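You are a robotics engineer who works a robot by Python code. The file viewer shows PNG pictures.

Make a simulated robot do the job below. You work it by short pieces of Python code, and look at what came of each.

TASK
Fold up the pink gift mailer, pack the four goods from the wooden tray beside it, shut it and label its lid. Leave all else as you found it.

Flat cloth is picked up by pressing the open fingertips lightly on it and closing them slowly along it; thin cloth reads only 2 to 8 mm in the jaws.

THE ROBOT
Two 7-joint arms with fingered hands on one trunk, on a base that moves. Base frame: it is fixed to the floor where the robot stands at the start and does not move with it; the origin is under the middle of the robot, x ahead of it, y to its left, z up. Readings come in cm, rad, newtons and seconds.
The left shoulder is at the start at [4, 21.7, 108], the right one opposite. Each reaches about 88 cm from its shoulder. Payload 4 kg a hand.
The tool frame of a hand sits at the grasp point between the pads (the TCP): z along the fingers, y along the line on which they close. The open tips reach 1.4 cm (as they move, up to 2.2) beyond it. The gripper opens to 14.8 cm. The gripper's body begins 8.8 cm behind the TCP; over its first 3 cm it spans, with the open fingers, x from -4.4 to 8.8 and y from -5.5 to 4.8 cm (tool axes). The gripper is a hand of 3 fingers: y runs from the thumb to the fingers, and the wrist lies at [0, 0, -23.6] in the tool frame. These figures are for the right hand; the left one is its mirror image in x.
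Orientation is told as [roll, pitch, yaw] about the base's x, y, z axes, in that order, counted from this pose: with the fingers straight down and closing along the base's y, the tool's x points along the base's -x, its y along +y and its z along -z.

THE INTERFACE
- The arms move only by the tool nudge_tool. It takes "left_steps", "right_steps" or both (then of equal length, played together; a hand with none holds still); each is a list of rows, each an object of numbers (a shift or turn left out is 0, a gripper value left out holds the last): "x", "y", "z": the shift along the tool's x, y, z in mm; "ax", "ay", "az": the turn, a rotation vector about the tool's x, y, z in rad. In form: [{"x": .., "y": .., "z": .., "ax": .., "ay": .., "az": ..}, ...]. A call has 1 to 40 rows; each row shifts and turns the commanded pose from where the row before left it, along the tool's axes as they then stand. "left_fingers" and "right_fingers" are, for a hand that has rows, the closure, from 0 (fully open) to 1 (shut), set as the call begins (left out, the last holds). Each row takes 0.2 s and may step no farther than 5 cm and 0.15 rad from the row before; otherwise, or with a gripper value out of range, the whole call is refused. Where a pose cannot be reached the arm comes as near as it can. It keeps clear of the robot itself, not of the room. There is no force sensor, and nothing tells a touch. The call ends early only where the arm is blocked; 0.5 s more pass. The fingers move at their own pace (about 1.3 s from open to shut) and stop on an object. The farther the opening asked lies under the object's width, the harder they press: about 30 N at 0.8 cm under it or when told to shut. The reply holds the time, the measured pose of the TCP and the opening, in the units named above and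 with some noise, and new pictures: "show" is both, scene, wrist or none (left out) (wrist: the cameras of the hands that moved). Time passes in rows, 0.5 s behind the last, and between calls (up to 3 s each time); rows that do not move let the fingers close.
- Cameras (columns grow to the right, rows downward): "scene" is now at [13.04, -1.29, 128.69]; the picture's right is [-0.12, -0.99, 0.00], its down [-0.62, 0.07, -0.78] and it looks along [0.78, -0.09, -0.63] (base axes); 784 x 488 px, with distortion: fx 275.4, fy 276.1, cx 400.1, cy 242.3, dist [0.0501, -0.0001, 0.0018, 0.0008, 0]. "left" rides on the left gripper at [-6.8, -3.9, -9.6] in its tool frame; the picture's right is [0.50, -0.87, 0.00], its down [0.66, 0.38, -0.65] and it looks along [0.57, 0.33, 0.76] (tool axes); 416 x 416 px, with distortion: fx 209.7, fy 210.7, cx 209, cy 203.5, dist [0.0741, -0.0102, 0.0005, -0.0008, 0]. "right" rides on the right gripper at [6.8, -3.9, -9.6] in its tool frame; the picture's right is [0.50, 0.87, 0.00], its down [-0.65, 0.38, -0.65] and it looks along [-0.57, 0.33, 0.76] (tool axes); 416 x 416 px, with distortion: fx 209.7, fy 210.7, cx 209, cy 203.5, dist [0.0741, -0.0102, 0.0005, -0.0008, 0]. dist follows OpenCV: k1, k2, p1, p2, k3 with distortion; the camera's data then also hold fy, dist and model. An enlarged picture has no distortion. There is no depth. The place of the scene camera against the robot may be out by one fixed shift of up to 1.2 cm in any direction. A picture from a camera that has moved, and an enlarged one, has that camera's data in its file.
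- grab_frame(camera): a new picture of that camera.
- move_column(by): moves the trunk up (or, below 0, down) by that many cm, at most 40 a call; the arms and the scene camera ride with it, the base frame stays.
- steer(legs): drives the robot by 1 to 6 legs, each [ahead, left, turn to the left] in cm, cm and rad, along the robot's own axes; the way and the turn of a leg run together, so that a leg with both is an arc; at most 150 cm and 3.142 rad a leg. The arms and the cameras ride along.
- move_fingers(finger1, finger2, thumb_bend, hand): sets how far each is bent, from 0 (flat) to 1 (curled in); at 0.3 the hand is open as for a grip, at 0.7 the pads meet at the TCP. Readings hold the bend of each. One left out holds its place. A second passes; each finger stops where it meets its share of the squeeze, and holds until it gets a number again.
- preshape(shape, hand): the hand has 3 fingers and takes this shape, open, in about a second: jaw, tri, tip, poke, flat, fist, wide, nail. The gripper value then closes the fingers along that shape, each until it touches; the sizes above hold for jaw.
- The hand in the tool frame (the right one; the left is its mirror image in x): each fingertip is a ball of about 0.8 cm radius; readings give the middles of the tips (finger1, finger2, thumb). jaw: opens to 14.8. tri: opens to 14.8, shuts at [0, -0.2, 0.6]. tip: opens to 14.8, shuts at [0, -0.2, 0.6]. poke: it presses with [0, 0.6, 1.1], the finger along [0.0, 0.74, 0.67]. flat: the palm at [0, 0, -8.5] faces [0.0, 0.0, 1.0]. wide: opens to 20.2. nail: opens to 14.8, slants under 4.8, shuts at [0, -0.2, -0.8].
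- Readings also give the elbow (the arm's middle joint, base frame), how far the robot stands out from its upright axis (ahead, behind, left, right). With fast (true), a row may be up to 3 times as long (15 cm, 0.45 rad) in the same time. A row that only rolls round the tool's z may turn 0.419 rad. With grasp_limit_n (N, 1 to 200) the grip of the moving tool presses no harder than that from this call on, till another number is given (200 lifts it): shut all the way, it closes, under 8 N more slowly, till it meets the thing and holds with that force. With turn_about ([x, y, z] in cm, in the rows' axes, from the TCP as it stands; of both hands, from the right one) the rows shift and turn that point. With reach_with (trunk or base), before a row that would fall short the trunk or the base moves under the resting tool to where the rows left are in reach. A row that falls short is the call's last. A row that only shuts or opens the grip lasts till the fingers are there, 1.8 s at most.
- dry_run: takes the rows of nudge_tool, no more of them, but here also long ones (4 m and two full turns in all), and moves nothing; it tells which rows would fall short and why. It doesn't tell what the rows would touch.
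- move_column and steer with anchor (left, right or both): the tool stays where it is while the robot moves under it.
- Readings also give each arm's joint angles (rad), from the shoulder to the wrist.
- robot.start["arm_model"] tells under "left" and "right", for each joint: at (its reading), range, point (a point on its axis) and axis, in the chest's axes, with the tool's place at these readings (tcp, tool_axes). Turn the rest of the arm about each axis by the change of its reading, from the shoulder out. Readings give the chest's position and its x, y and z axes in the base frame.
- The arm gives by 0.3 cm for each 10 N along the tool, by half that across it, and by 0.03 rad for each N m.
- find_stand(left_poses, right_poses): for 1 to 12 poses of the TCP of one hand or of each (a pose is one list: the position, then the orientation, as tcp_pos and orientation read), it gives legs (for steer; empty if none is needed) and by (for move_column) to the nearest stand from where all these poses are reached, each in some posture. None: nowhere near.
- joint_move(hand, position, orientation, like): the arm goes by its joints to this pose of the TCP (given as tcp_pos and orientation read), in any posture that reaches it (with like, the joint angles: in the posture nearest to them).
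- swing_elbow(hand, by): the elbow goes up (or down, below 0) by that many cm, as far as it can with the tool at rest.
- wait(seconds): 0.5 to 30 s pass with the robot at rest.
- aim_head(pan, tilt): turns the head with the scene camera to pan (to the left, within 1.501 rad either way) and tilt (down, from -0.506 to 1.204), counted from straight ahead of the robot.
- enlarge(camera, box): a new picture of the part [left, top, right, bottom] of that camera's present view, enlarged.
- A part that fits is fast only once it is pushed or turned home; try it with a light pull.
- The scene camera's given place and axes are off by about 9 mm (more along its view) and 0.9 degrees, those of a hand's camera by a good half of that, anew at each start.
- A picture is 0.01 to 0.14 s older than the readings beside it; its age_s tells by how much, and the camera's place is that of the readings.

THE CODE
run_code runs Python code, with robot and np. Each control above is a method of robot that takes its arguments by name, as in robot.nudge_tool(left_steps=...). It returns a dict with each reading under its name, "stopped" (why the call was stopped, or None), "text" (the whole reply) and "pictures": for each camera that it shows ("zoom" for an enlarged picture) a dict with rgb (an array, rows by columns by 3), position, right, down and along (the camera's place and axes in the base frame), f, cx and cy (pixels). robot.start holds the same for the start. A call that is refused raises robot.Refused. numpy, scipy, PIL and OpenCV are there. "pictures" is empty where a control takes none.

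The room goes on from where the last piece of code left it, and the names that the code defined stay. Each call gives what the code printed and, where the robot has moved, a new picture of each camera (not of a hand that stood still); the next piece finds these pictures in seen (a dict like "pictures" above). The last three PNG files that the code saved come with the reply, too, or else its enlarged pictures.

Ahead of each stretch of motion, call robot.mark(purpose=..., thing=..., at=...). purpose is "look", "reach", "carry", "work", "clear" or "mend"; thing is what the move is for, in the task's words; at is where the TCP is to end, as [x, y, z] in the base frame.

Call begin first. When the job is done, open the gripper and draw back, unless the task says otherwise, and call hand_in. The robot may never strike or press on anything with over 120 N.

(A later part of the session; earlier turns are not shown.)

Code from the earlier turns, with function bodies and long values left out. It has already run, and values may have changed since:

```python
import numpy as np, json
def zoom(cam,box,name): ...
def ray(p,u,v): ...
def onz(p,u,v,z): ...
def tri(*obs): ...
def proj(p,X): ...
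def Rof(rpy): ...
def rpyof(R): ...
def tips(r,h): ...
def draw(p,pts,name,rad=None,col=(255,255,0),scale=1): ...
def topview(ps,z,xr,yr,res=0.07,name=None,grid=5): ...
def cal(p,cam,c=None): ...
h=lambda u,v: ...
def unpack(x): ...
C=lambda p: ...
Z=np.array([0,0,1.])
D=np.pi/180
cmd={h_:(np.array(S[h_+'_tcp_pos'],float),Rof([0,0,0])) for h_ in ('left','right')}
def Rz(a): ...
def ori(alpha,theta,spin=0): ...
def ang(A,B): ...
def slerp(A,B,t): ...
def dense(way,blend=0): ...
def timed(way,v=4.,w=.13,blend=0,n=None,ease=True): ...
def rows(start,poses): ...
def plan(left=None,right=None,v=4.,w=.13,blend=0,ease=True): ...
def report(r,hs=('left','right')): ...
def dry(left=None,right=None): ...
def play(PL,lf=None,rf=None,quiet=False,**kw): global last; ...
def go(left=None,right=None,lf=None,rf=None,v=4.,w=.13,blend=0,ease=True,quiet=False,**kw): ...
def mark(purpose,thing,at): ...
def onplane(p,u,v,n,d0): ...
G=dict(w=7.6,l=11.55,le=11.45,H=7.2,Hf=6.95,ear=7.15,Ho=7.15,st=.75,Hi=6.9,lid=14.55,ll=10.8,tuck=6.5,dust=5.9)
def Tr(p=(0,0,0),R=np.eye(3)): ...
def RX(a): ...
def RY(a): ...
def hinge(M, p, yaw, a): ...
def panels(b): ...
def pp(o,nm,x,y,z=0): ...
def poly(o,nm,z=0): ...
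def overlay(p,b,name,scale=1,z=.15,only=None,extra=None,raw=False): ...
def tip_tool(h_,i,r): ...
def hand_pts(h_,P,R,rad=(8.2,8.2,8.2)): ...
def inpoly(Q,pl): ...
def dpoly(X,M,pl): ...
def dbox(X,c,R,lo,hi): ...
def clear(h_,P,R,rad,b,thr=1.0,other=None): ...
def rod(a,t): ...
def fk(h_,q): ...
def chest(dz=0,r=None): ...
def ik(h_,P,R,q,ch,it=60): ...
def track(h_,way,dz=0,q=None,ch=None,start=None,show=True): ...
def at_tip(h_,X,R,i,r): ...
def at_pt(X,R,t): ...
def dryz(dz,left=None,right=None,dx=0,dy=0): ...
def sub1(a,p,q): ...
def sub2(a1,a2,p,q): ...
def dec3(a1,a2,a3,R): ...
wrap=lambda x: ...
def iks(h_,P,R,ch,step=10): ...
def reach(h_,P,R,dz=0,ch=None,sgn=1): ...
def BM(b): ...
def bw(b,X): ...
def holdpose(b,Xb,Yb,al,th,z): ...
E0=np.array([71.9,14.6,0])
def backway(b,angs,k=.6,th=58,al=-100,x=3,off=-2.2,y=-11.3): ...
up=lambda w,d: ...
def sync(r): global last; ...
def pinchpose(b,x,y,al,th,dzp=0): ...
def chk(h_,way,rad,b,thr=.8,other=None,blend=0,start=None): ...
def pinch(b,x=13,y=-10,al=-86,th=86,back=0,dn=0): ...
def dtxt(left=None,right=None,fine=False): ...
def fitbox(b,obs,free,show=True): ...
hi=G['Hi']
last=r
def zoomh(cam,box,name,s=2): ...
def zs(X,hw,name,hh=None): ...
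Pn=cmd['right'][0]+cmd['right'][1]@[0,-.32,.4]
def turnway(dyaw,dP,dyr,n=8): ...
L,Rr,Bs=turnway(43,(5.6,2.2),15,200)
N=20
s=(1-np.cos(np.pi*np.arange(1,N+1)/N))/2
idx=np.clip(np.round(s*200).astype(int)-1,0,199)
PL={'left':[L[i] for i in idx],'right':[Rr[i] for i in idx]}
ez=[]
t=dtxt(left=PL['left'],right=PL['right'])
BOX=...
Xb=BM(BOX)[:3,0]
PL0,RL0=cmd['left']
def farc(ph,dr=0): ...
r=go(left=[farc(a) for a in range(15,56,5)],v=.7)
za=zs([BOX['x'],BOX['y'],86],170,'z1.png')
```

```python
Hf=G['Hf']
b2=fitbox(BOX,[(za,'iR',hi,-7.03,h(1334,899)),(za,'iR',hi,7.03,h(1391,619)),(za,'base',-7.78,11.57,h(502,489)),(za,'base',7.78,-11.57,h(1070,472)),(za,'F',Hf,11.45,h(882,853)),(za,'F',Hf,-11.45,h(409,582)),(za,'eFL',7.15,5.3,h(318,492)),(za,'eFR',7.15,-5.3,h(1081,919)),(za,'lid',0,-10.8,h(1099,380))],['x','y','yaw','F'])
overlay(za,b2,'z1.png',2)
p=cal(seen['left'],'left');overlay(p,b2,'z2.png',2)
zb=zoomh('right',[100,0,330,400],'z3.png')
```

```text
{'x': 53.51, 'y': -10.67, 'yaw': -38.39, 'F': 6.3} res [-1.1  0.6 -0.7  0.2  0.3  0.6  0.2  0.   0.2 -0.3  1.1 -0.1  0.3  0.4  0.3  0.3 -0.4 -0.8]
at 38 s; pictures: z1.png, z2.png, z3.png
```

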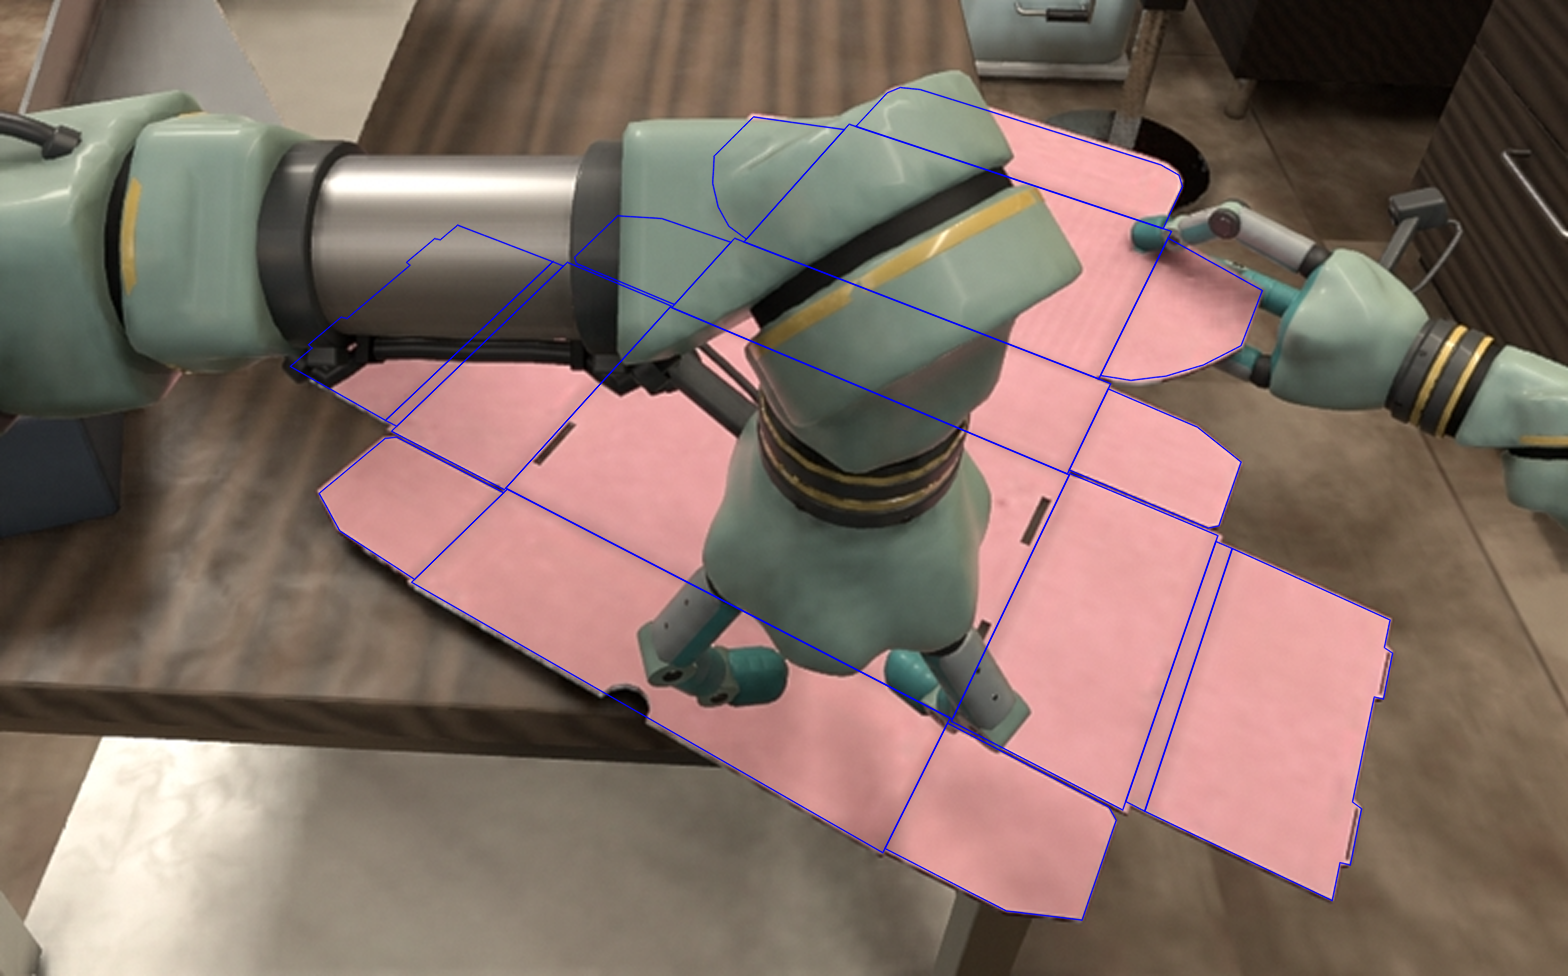

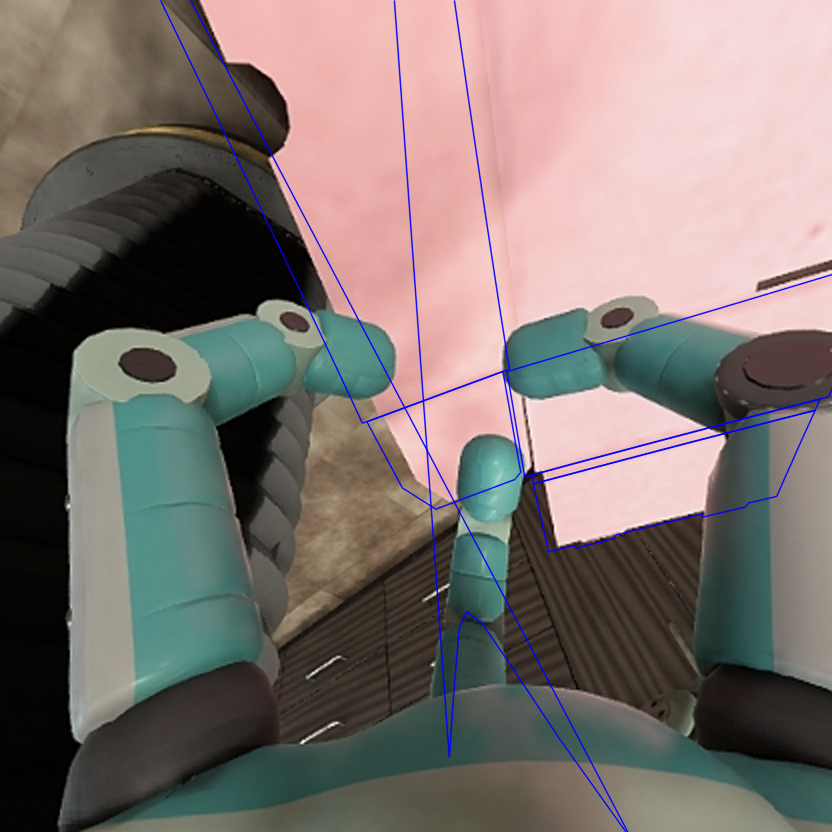

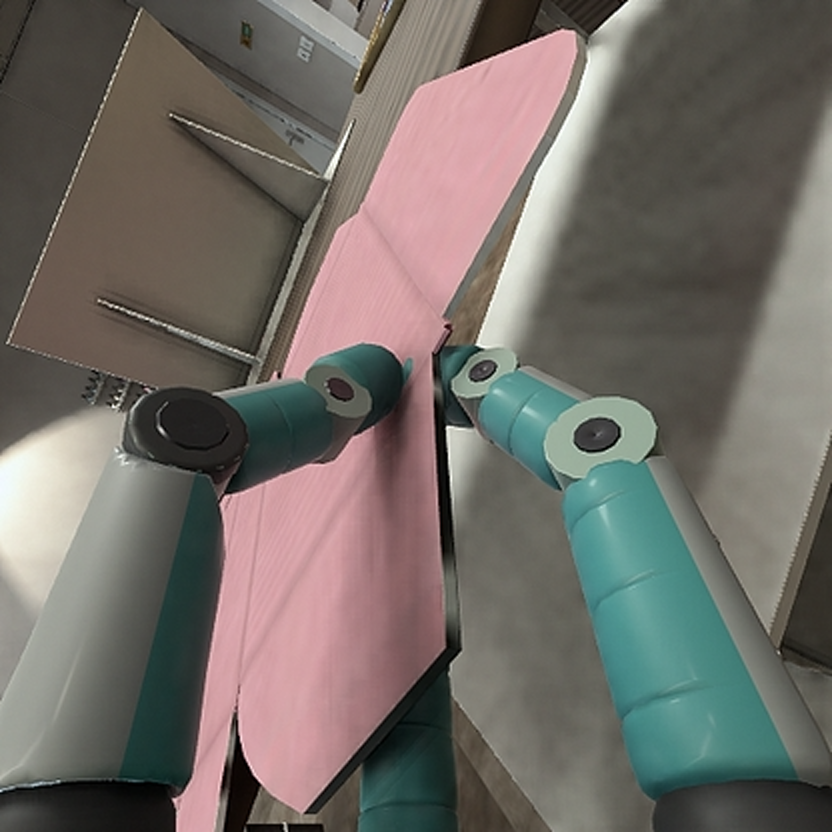

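```python
BOX=b2
rl=3.0;LT=np.array([0,rl/2,.6])
def maxB(hp,rad,b):
    for a in range(95,150,2):
        c=clear('left',*hp,rad,dict(b,B=a),0.0)
        if any(k in c for k in ('B','lid','tuck','dL','dR')): return a
    return 150
for X,Y,al,th in ((-1,0,180,42),(-1,1,165,42),(-1,1,150,45),(-2,1,165,35),(-1,1,135,48)):
    hp=holdpose(BOX,X,Y,al,th,87.29)
    print(X,Y,al,th,maxB(hp,(rl,)*3,BOX),clear('left',*hp,(rl,)*3,BOX,1),reach('left',*hp),dtxt(left=[up(hp,4),hp]))
def fork(b,a,x=6.5,y=-9.8,al=-93,lead=0):
    o=panels(dict(b,B=a,L=lead));X=pp(o,'lid',x,y,0);R=Rz(b['yaw'])@RY(-(a+lead))@ori(al,88,0)
    return at_pt(X,R,[0,.25,.5])
hp=holdpose(BOX,-1,1,160,43,87.29)
W=[fork(BOX,0,10,al=-98)]+[fork(BOX,a,lead=min(10,a/3)) for a in range(6,121,6)]
for a,w in list(zip(range(0,121,6),W))[::4]: print(a,w[0],clear('right',*w,(1.8,)*3,dict(BOX,B=a,L=min(10,a/3)),3,(*hp,(rl,)*3)),reach('right',*w))
print(dtxt(right=W))
```

```text
-1 0 180 42 121 {'base': ('f0t', -0.01), 'table': ('f0t', 0.34)} d=44 sw [-10, 140] best 10 mg 0.22 q [0.57, -0.18, -0.58, 1.84, 2.63, 2.06, -0.62] every row is in reach
-1 1 165 42 121 {'base': ('f0t', -0.01), 'table': ('f0t', 0.34)} d=46 sw [-10, 140] best 110 mg 0.40 q [1.64, 0.25, -1.99, 1.78, -2.46, 0.73, 0.85] every row is in reach
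-1 1 150 45 117 {'base': ('f0t', -0.01), 'table': ('f0t', 0.34)} d=48 sw [-10, 140] best 100 mg 0.74 q [1.5, 0.34, -1.83, 1.7, -2.08, 0.62, 0.18] every row is in reach
-2 1 165 35 119 {'base': ('f0t', -0.01), 'table': ('f0t', 0.34)} d=46 sw [-10, 150] best 110 mg 0.59 q [1.66, 0.22, -1.97, 1.75, -2.25, 0.83, 0.65] every row is in reach
-1 1 135 48 111 {'base': ('f0t', -0.01), 'table': ('f0t', 0.34)} d=51 sw [-20, 140] best 90 mg 0.77 q [1.37, 0.37, -1.64, 1.54, -1.61, 0.73, -0.64] every row is in reach
0 [ 66.501 -34.092  86.567] {'lid': ('f1d', -0.62), 'tuck': ('f0d', 1.9), 'dR': ('f0d', -0.68)} d=61 sw [-30, 150] best 20 mg 0.84 q [0.58, 0.48, 0.14, 0.87, -1.68, 1.37, -1.97]
24 [ 62.419 -30.862  92.886] {'B': ('f1p', 2.68), 'eBR': ('f1p', 2.19), 'lid': ('f0d', -0.62), 'dR': ('f1d', -0.68)} d=55 sw [-60, 140] best 30 mg 0.78 q [0.44, 0.56, 0.06, 1.28, -1.56, 1.25, -2.22]
48 [ 59.359 -28.438  97.283] {'B': ('f1p', 2.68), 'eBR': ('f1p', 2.2), 'lid': ('f1d', -0.62), 'dR': ('f0d', -0.68)} d=50 sw [-50, 130] best 30 mg 0.56 q [0.35, 0.57, 0.11, 1.55, -1.6, 1.17, -2.45]
72 [ 55.314 -25.233  99.596] {'B': ('f1p', 2.68), 'eBR': ('f1p', 2.2), 'lid': ('f1d', -0.62), 'dR': ('f0d', -0.68)} d=45 sw [-30, 120] best 100 mg 0.72 q [1.01, 1.23, -1.43, 1.79, 0.54, 0.54, 2.15]
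96 [ 50.881 -21.72   99.61 ] {'B': ('f1p', 2.68), 'eBR': ('f1p', 2.2), 'lid': ('f1d', -0.62), 'dR': ('f1d', -0.68)} d=41 sw [-30, 170] best 80 mg 0.53 q [0.32, 1.12, -0.58, 1.98, -0.24, 0.32, 2.46]
120 [ 46.827 -18.508  97.323] {'B': ('f1p', 2.68), 'eBR': ('f1p', 2.2), 'lid': ('f0d', -0.62), 'dR': ('f0d', -0.68)} d=38 sw [-30, 130] best 70 mg 0.42 q [0.06, 0.96, -0.34, 2.1, -0.86, 0.34, 2.51]
right hand would fall short: row 19, 20, 21 (row 19: joint 7 at its end (1 is at the shoulder); short by 1.4 cm and 0.122 rad; another posture of the arm reaches the last pose; with reach_with the robot looks for a place from whic
at 38 s; pictures: scene
```

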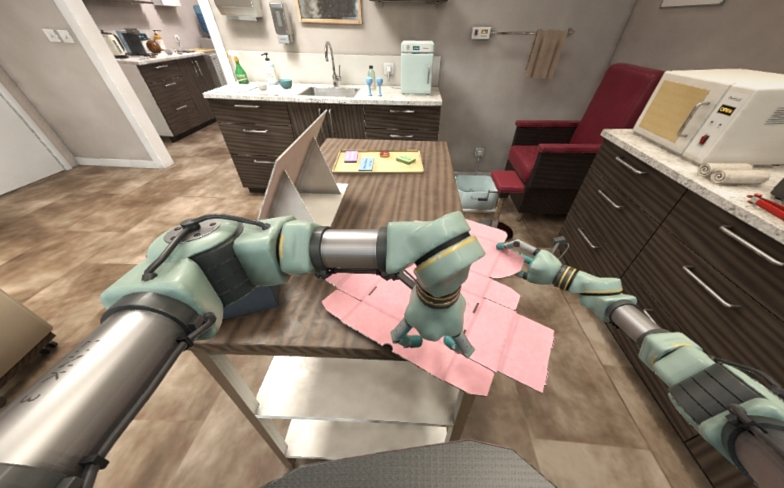

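```python
rl=3.6;LT=np.array([0,rl/2,.6])
hp=holdpose(BOX,-1.5,1,168,42,87.29)
way=[up(hp,1.2)]
print(dtxt(left=way+[hp]),chk('left',way,(rl,)*3,BOX,1),maxB(hp,(rl,)*3,BOX))
mark('reach','pink gift mailer base',hp[0])
r=go(left=way,lf=.62);print(r['left_fingertips']);report(r,['right'])
```

```text
every row is in reach {} 119
left tcp [53.54 -9.77 90.18] err [-0.007 -0.094  0.04 ] rot [ 0.001 -0.    -0.   ] gap 5.51 bend [0.57, 0.57, 0.47]
   tips [[55.04, -6.64, 89.28], [50.09, -10.48, 89.34], [55.06, -11.6, 92.91]] q [1.244, 0.307, -1.412, 1.847, -2.674, 1.312, 0.321]
[[-3.15, 1.69, -0.3], [3.11, 1.79, -0.48], [-0.01, -3.59, -0.44]]
right tcp [ 68.2  -35.86  86.  ] err [ 0.211  0.115 -0.016] rot [0.    0.001 0.004] gap 0.52 bend [0.71, 0.72, 0.68]
   tips [[68.9, -36.02, 85.59], [68.29, -35.32, 85.67], [68.48, -35.67, 86.89]] q [0.661, 0.749, -0.606, 0.888, -0.756, 0.922, -2.047]
at 40 s; pictures: scene, left
```

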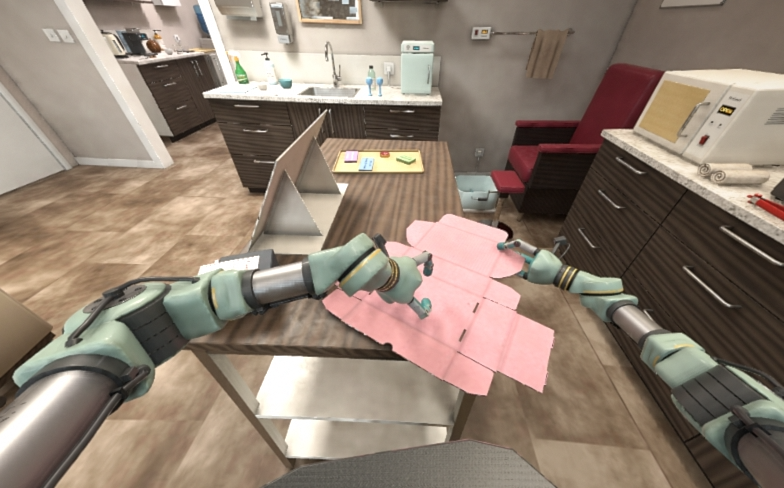

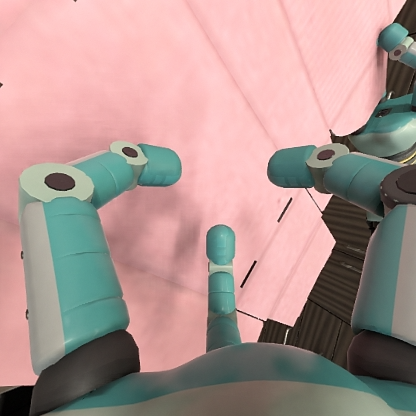

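```python
P,R=cmd['left'];zt=tips(last,'left')[:2,2].mean()
HOLD=(P+[0,0,87.29-.5-zt]-Xb*.6,R)
mark('work','pink gift mailer back wall',fork(BOX,120)[0])
r=go(left=[HOLD],right=[cmd['right']],v=1.2)
def fork(b,a,x=6.5,y=-9.8,al=-93,lead=0,r_=2.2):
    o=panels(dict(b,B=a,L=lead));X=pp(o,'lid',x,y,0);roll=min(a+lead,.55*(a+lead)+36)
    lag=(a+lead-roll)*D
    R=Rz(b['yaw'])@RY(-roll)@ori(al,88,0)
    return at_pt(X,R,[0,r_/2-.7-.866*r_*np.tan(lag)*.9,.5])
W=[fork(BOX,1,11,al=-101),fork(BOX,3,8.5,al=-97)]+[fork(BOX,a,lead=min(10,a/3)) for a in range(6,121,6)]
print(dtxt(right=W))
r=go(right=W[:12],rf=.81,v=1.8,w=.1,blend=.6);report(r,['left'])
za=zs([BOX['x'],BOX['y'],92],170,'z1.png');overlay(za,dict(BOX,B=60,L=10),'z1.png',2)
```

```text
left tcp [52.99 -9.27 87.95] err [-0.085  0.037  0.327] rot [ 0.002 -0.004 -0.001] gap 5.5 bend [0.58, 0.58, 0.46]
   tips [[54.48, -6.21, 87.19], [49.77, -10.02, 87.13], [54.5, -11.1, 90.68]] q [1.197, 0.321, -1.428, 1.852, -2.717, 1.285, 0.332]
right tcp [ 68.19 -35.88  86.02] err [0.201 0.095 0.004] rot [ 0.001 -0.     0.004] gap 0.52 bend [0.71, 0.72, 0.68]
   tips [[68.89, -36.04, 85.61], [68.28, -35.34, 85.69], [68.47, -35.7, 86.91]] q [0.661, 0.747, -0.606, 0.887, -0.757, 0.923, -2.047]
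every row is in reach
right tcp [ 57.25 -26.75  98.82] err [-0.074  0.069  0.058] rot [ 0.006 -0.003 -0.   ] gap 2.75 bend [0.63, 0.62, 0.62]
   tips [[58.76, -27.48, 100.2], [58.01, -26.44, 96.65], [56.08, -24.97, 99.55]] q [0.339, 0.929, -0.325, 1.707, -0.916, 0.639, -2.74]
left tcp [53.   -9.36 88.18] err [-0.075 -0.053  0.557] rot [ 0.002 -0.002 -0.003] gap 5.62 bend [0.57, 0.57, 0.46]
   tips [[54.37, -6.2, 87.1], [49.55, -10.07, 87.06], [54.51, -11.19, 90.91]] q [1.204, 0.321, -1.424, 1.852, -2.707, 1.288, 0.328]
at 45 s; pictures: scene, right, left, z1.png
```

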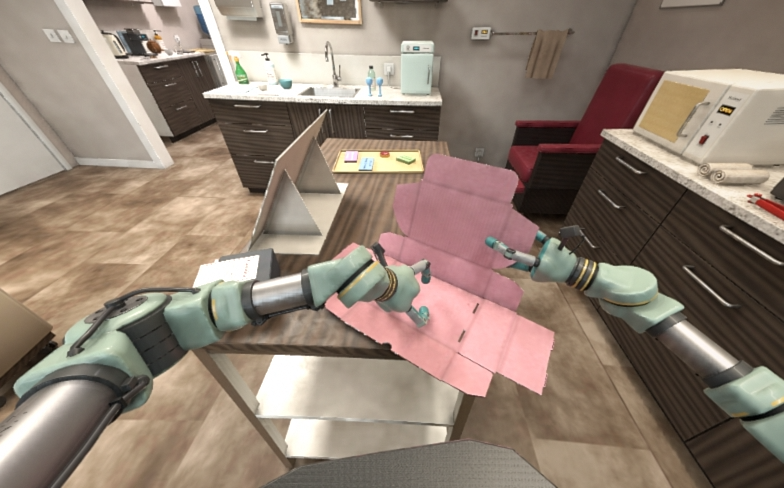

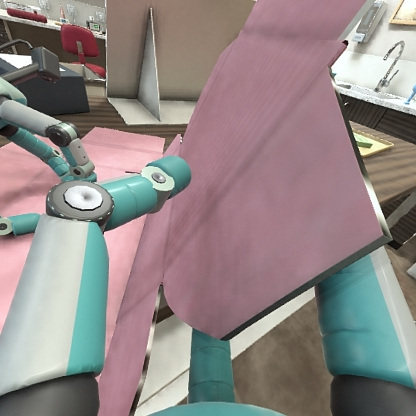

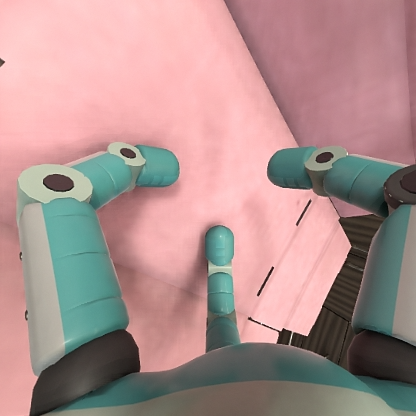

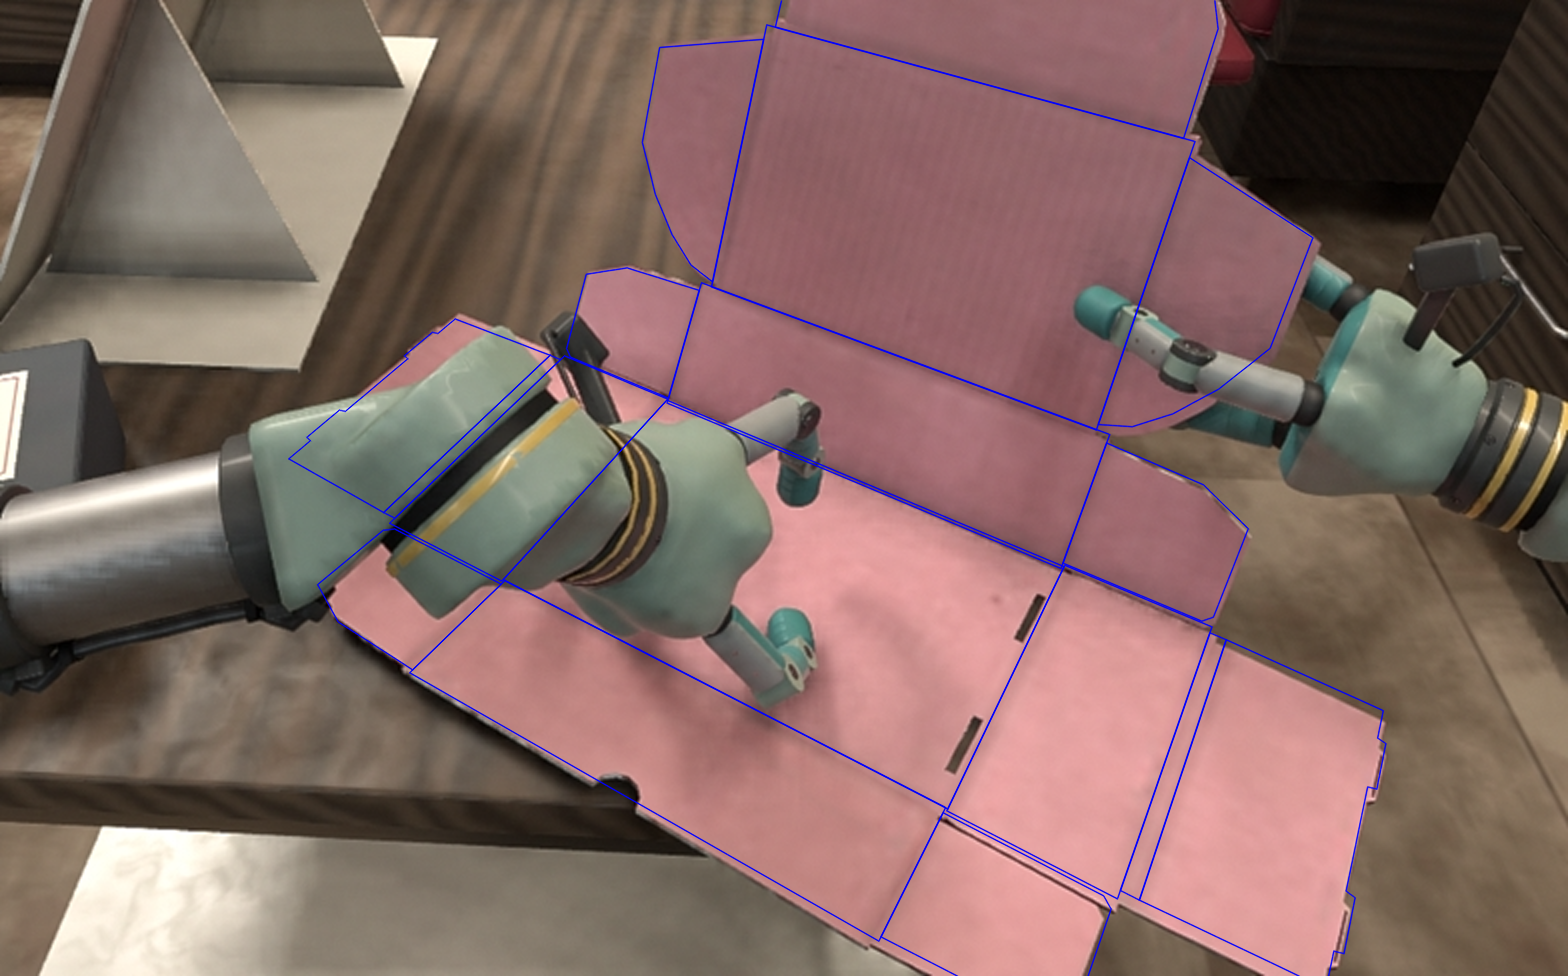

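```python
print([(a,clear('left',*cmd['left'],(rl,)*3,dict(BOX,B=a,L=10),1.5)) for a in (108,114,120)])
r=go(right=W[12:21],v=1.6,w=.1);report(r,['left'])
za=zs([BOX['x'],BOX['y'],95],170,'z1.png');overlay(za,dict(BOX,B=114,L=10),'z1.png',2)
```

```text
[(108, {'base': ('f0d', -1.13), 'F': ('f1m', 1.33), 'table': ('f0t', -0.98)}), (114, {'base': ('f0d', -1.13), 'F': ('f1m', 1.33), 'lid': ('f2p', 1.31), 'table': ('f0t', -0.98)}), (120, {'base': ('f0d', -1.13), 'F': ('f1m', 1.33), 'lid': ('cam', -0.2), 'dL': ('cam', 0.35), 'table': ('f0t', -0.98)})]
right tcp [ 48.11 -19.37  98.43] err [0.036 0.147 0.14 ] rot [ 0.001 -0.002  0.007] gap 2.77 bend [0.63, 0.63, 0.62]
   tips [[48.87, -19.41, 100.64], [49.63, -19.73, 96.98], [46.88, -17.56, 97.89]] q [0.038, 0.824, -0.133, 2.1, -1.33, 0.525, -2.958]
left tcp [52.95 -9.2  88.13] err [-0.125  0.107  0.507] rot [ 0.001 -0.001 -0.003] gap 5.57 bend [0.56, 0.57, 0.45]
   tips [[54.3, -6.01, 87.23], [49.53, -9.95, 87.16], [54.46, -11.03, 90.86]] q [1.204, 0.321, -1.424, 1.85, -2.702, 1.286, 0.326]
at 48 s; pictures: scene, right, z1.png
```

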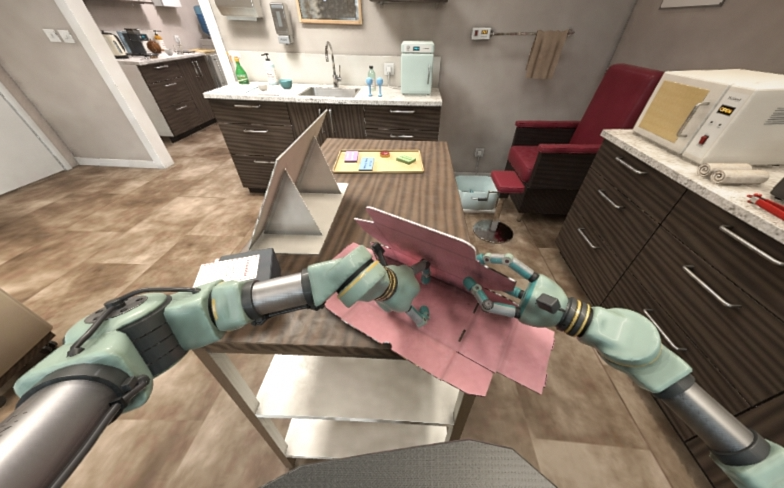

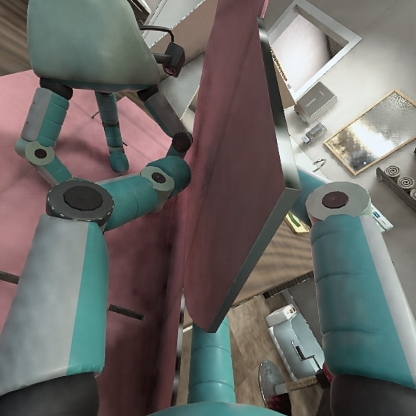

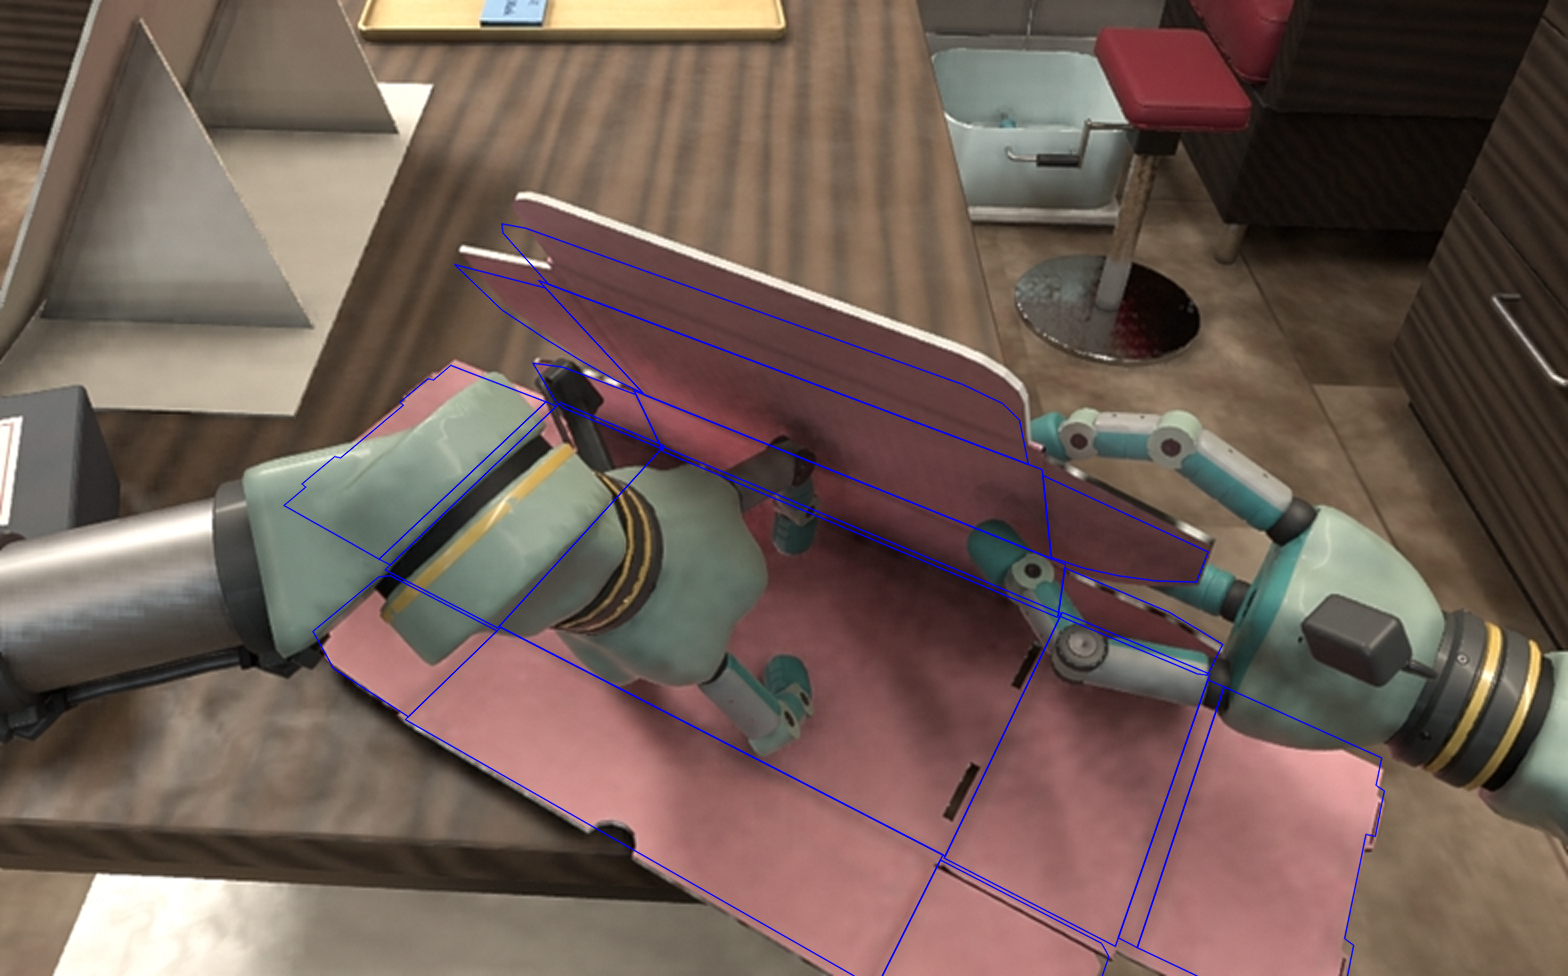

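```python
mark('clear','pink gift mailer back wall',fork(BOX,90)[0])
r=go(right=[fork(BOX,a,lead=l) for a,l in ((108,8),(100,5),(92,3),(86,2))],rf=.7,v=1.6,w=.1);report(r,['left'])
za=zs([BOX['x'],BOX['y'],97],170,'z1.png');overlay(za,dict(BOX,B=86,L=2),'z1.png',2)
```

```text
right tcp [ 53.42 -23.63 100.  ] err [0.02  0.085 0.017] rot [ 0.006 -0.004  0.006] gap 4.44 bend [0.58, 0.58, 0.58]
   tips [[54.98, -24.36, 102.45], [54.86, -23.88, 97.37], [51.45, -21.25, 100.4]] q [0.197, 0.853, -0.15, 1.904, -1.206, 0.637, -2.728]
left tcp [52.96 -9.17 88.16] err [-0.115  0.137  0.537] rot [ 0.003 -0.002  0.001] gap 5.66 bend [0.57, 0.57, 0.45]
   tips [[54.46, -5.96, 87.17], [49.57, -9.95, 87.26], [54.48, -11.0, 90.89]] q [1.206, 0.321, -1.424, 1.852, -2.705, 1.292, 0.328]
at 50 s; pictures: scene, right, z1.png
```

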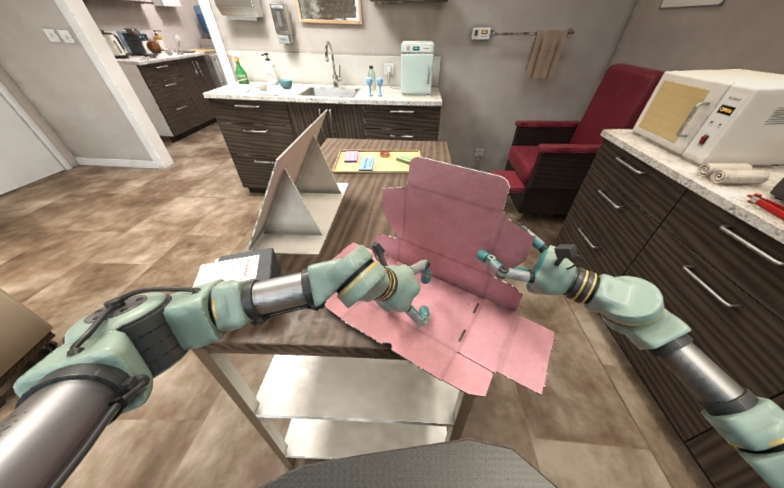

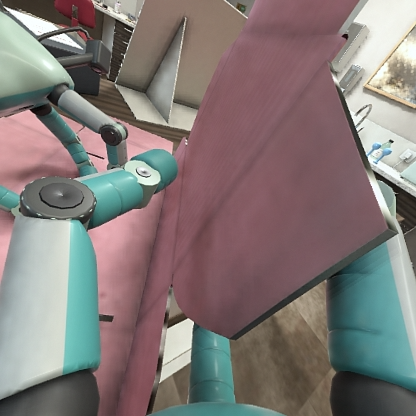

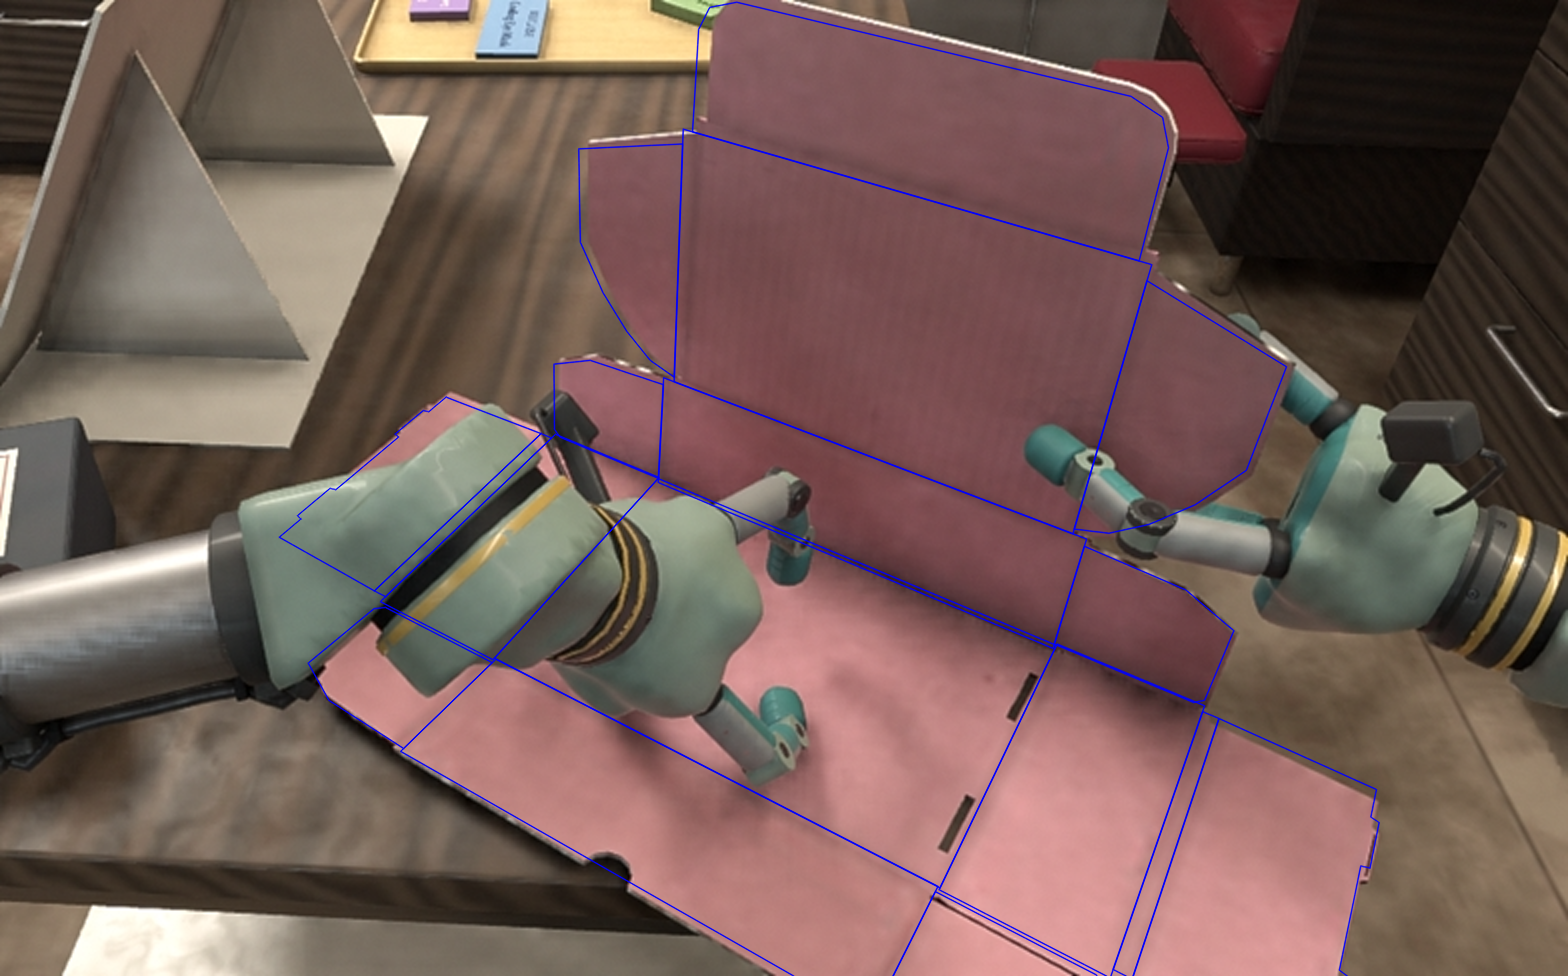

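```python
r=go(right=[fork(BOX,a,lead=l) for a,l in ((80,1),(74,0),(68,0))],v=1.6,w=.1)
za=zs([BOX['x'],BOX['y'],98],175,'z1.png');overlay(za,dict(BOX,B=68,L=0),'z1.png',2)
```

```text
right tcp [ 56.67 -26.25  99.11] err [-0.116  0.143 -0.025] rot [0.01  0.002 0.006] gap 4.39 bend [0.58, 0.58, 0.58]
   tips [[58.73, -27.37, 100.97], [57.46, -26.0, 96.22], [54.88, -24.02, 100.37]] q [0.295, 0.853, -0.197, 1.737, -1.133, 0.719, -2.566]
at 51 s; pictures: scene, right, z1.png
```

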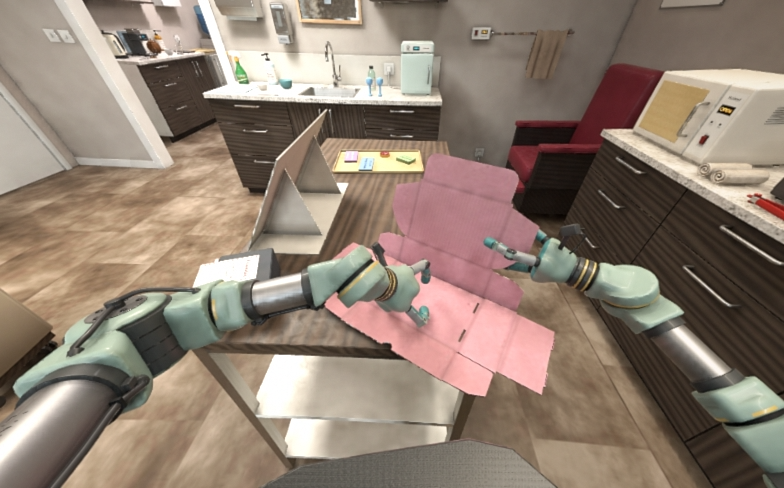

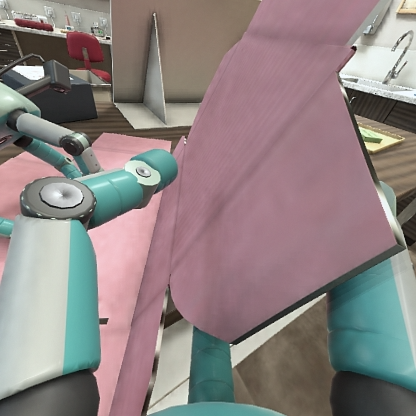

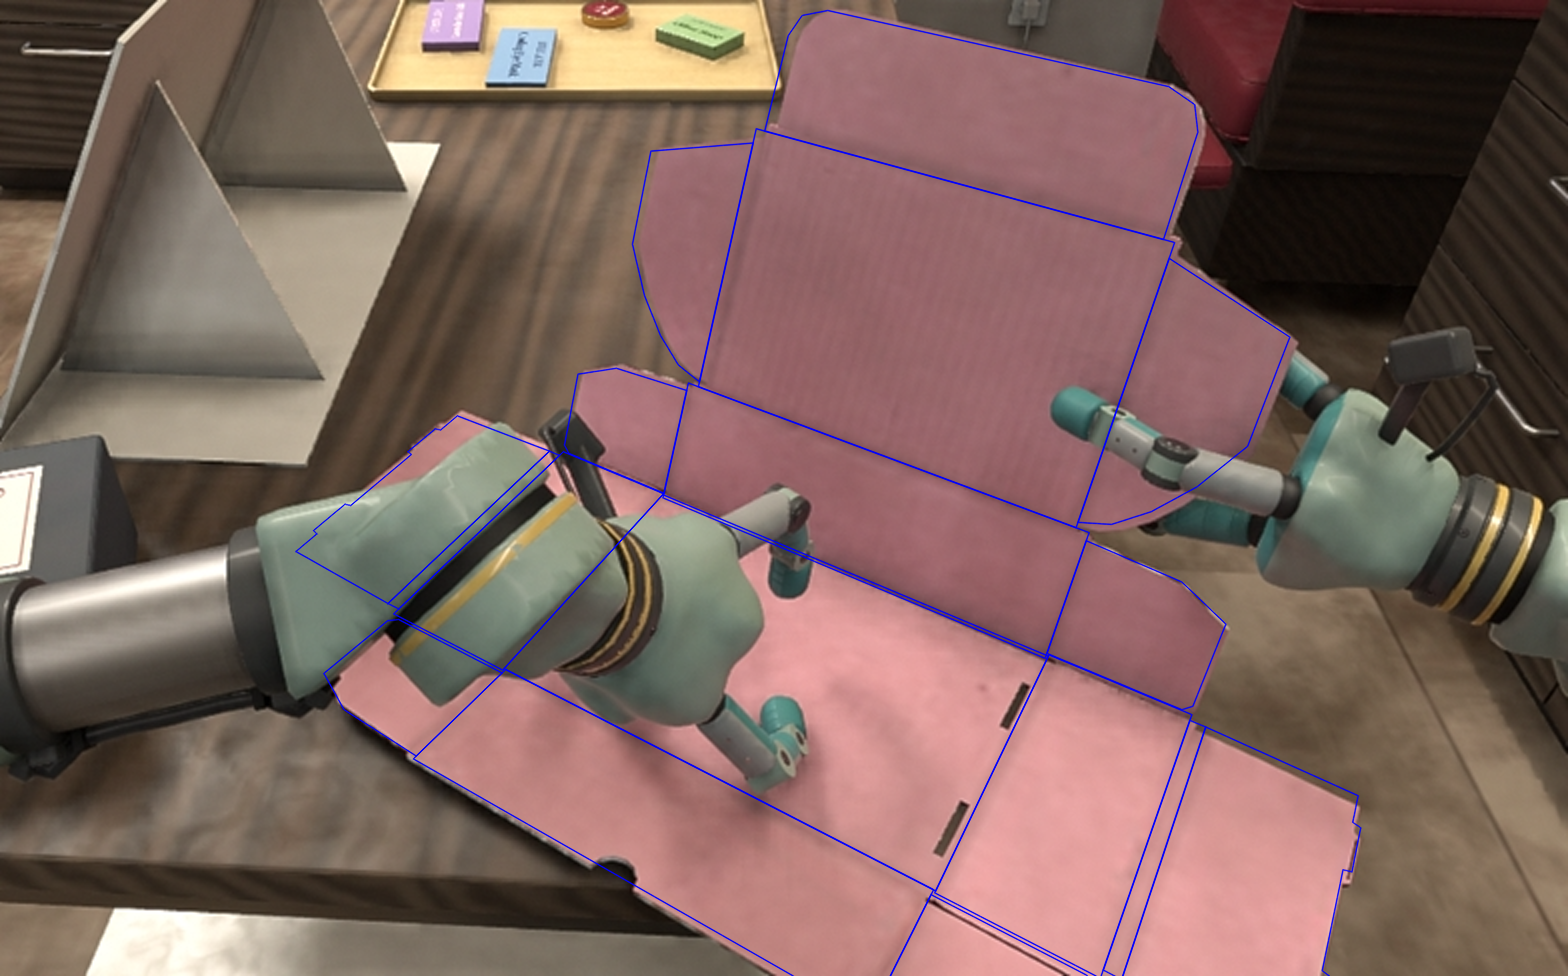

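```python
r=go(right=[fork(BOX,a,lead=0) for a in (62,56,50,46)],v=1.6,w=.1)
za=zs([BOX['x']+5,BOX['y']-4,95],175,'z1.png');overlay(za,dict(BOX,B=46,L=0),'z1.png',2)
```

```text
right tcp [ 60.27 -29.03  96.52] err [-0.015  0.134  0.094] rot [ 0.008 -0.004  0.001] gap 4.38 bend [0.58, 0.58, 0.58]
   tips [[62.74, -30.48, 97.4], [60.2, -28.09, 93.66], [59.0, -27.21, 98.72]] q [0.403, 0.831, -0.272, 1.508, -1.056, 0.831, -2.379]
at 53 s; pictures: scene, right, z1.png
```

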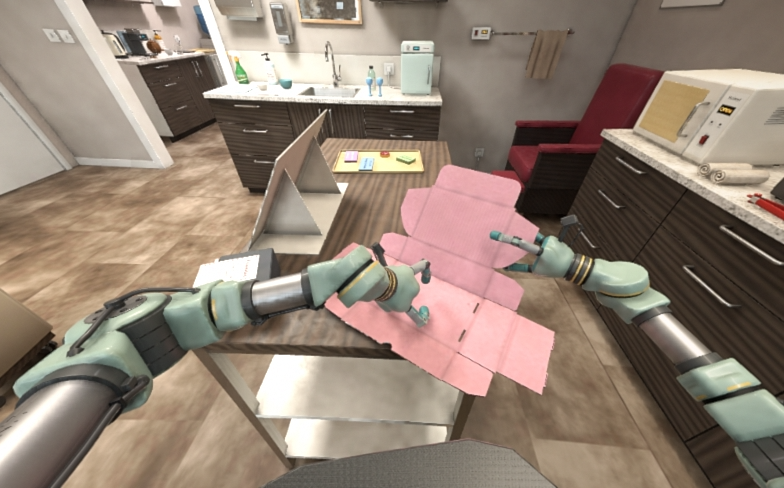

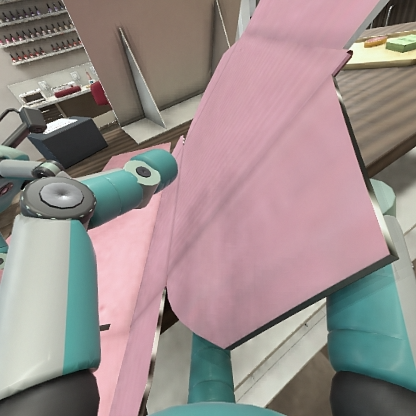

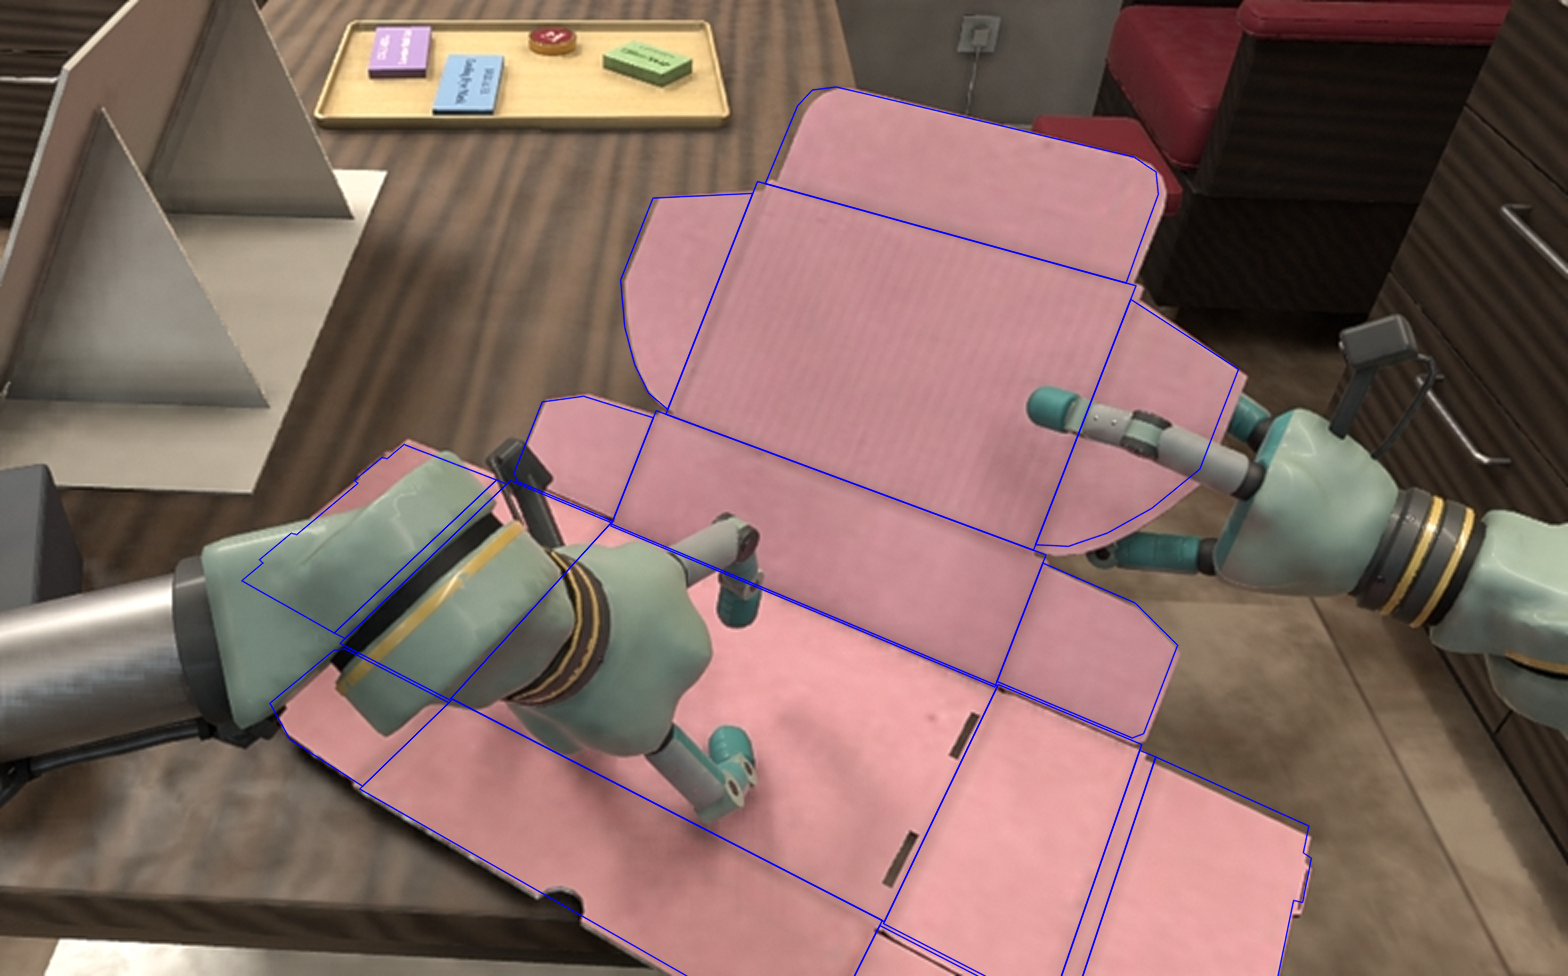

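```python
W=[fork(BOX,38,x=7.5,y=-11),fork(BOX,30,x=8.5,y=-13),fork(BOX,24,x=9,y=-16.5),fork(BOX,24,x=9,y=-20)]
print(dtxt(right=W),reach('right',*W[-1]))
mark('clear','pink gift mailer lid',W[-1][0])
r=go(right=W,rf=.55,v=2,w=.1,blend=1.5)
za=zs([BOX['x']+5,BOX['y']-4,93],175,'z1.png');overlay(za,dict(BOX,B=24,L=0),'z1.png',2)
```

```text
every row is in reach d=58 sw [-20, 140] best 30 mg 0.75 q [0.41, 0.67, 0.23, 1.14, -1.59, 1.53, -2.25]
right tcp [ 58.45 -40.51  93.18] err [ 0.262  0.007 -0.08 ] rot [ 0.003 -0.001  0.002] gap 6.58 bend [0.52, 0.52, 0.52]
   tips [[61.84, -42.78, 92.8], [57.02, -38.38, 89.85], [57.56, -38.94, 96.86]] q [0.412, 0.932, -0.262, 1.159, -0.93, 1.201, -2.363]
at 55 s; pictures: scene, right, z1.png
```

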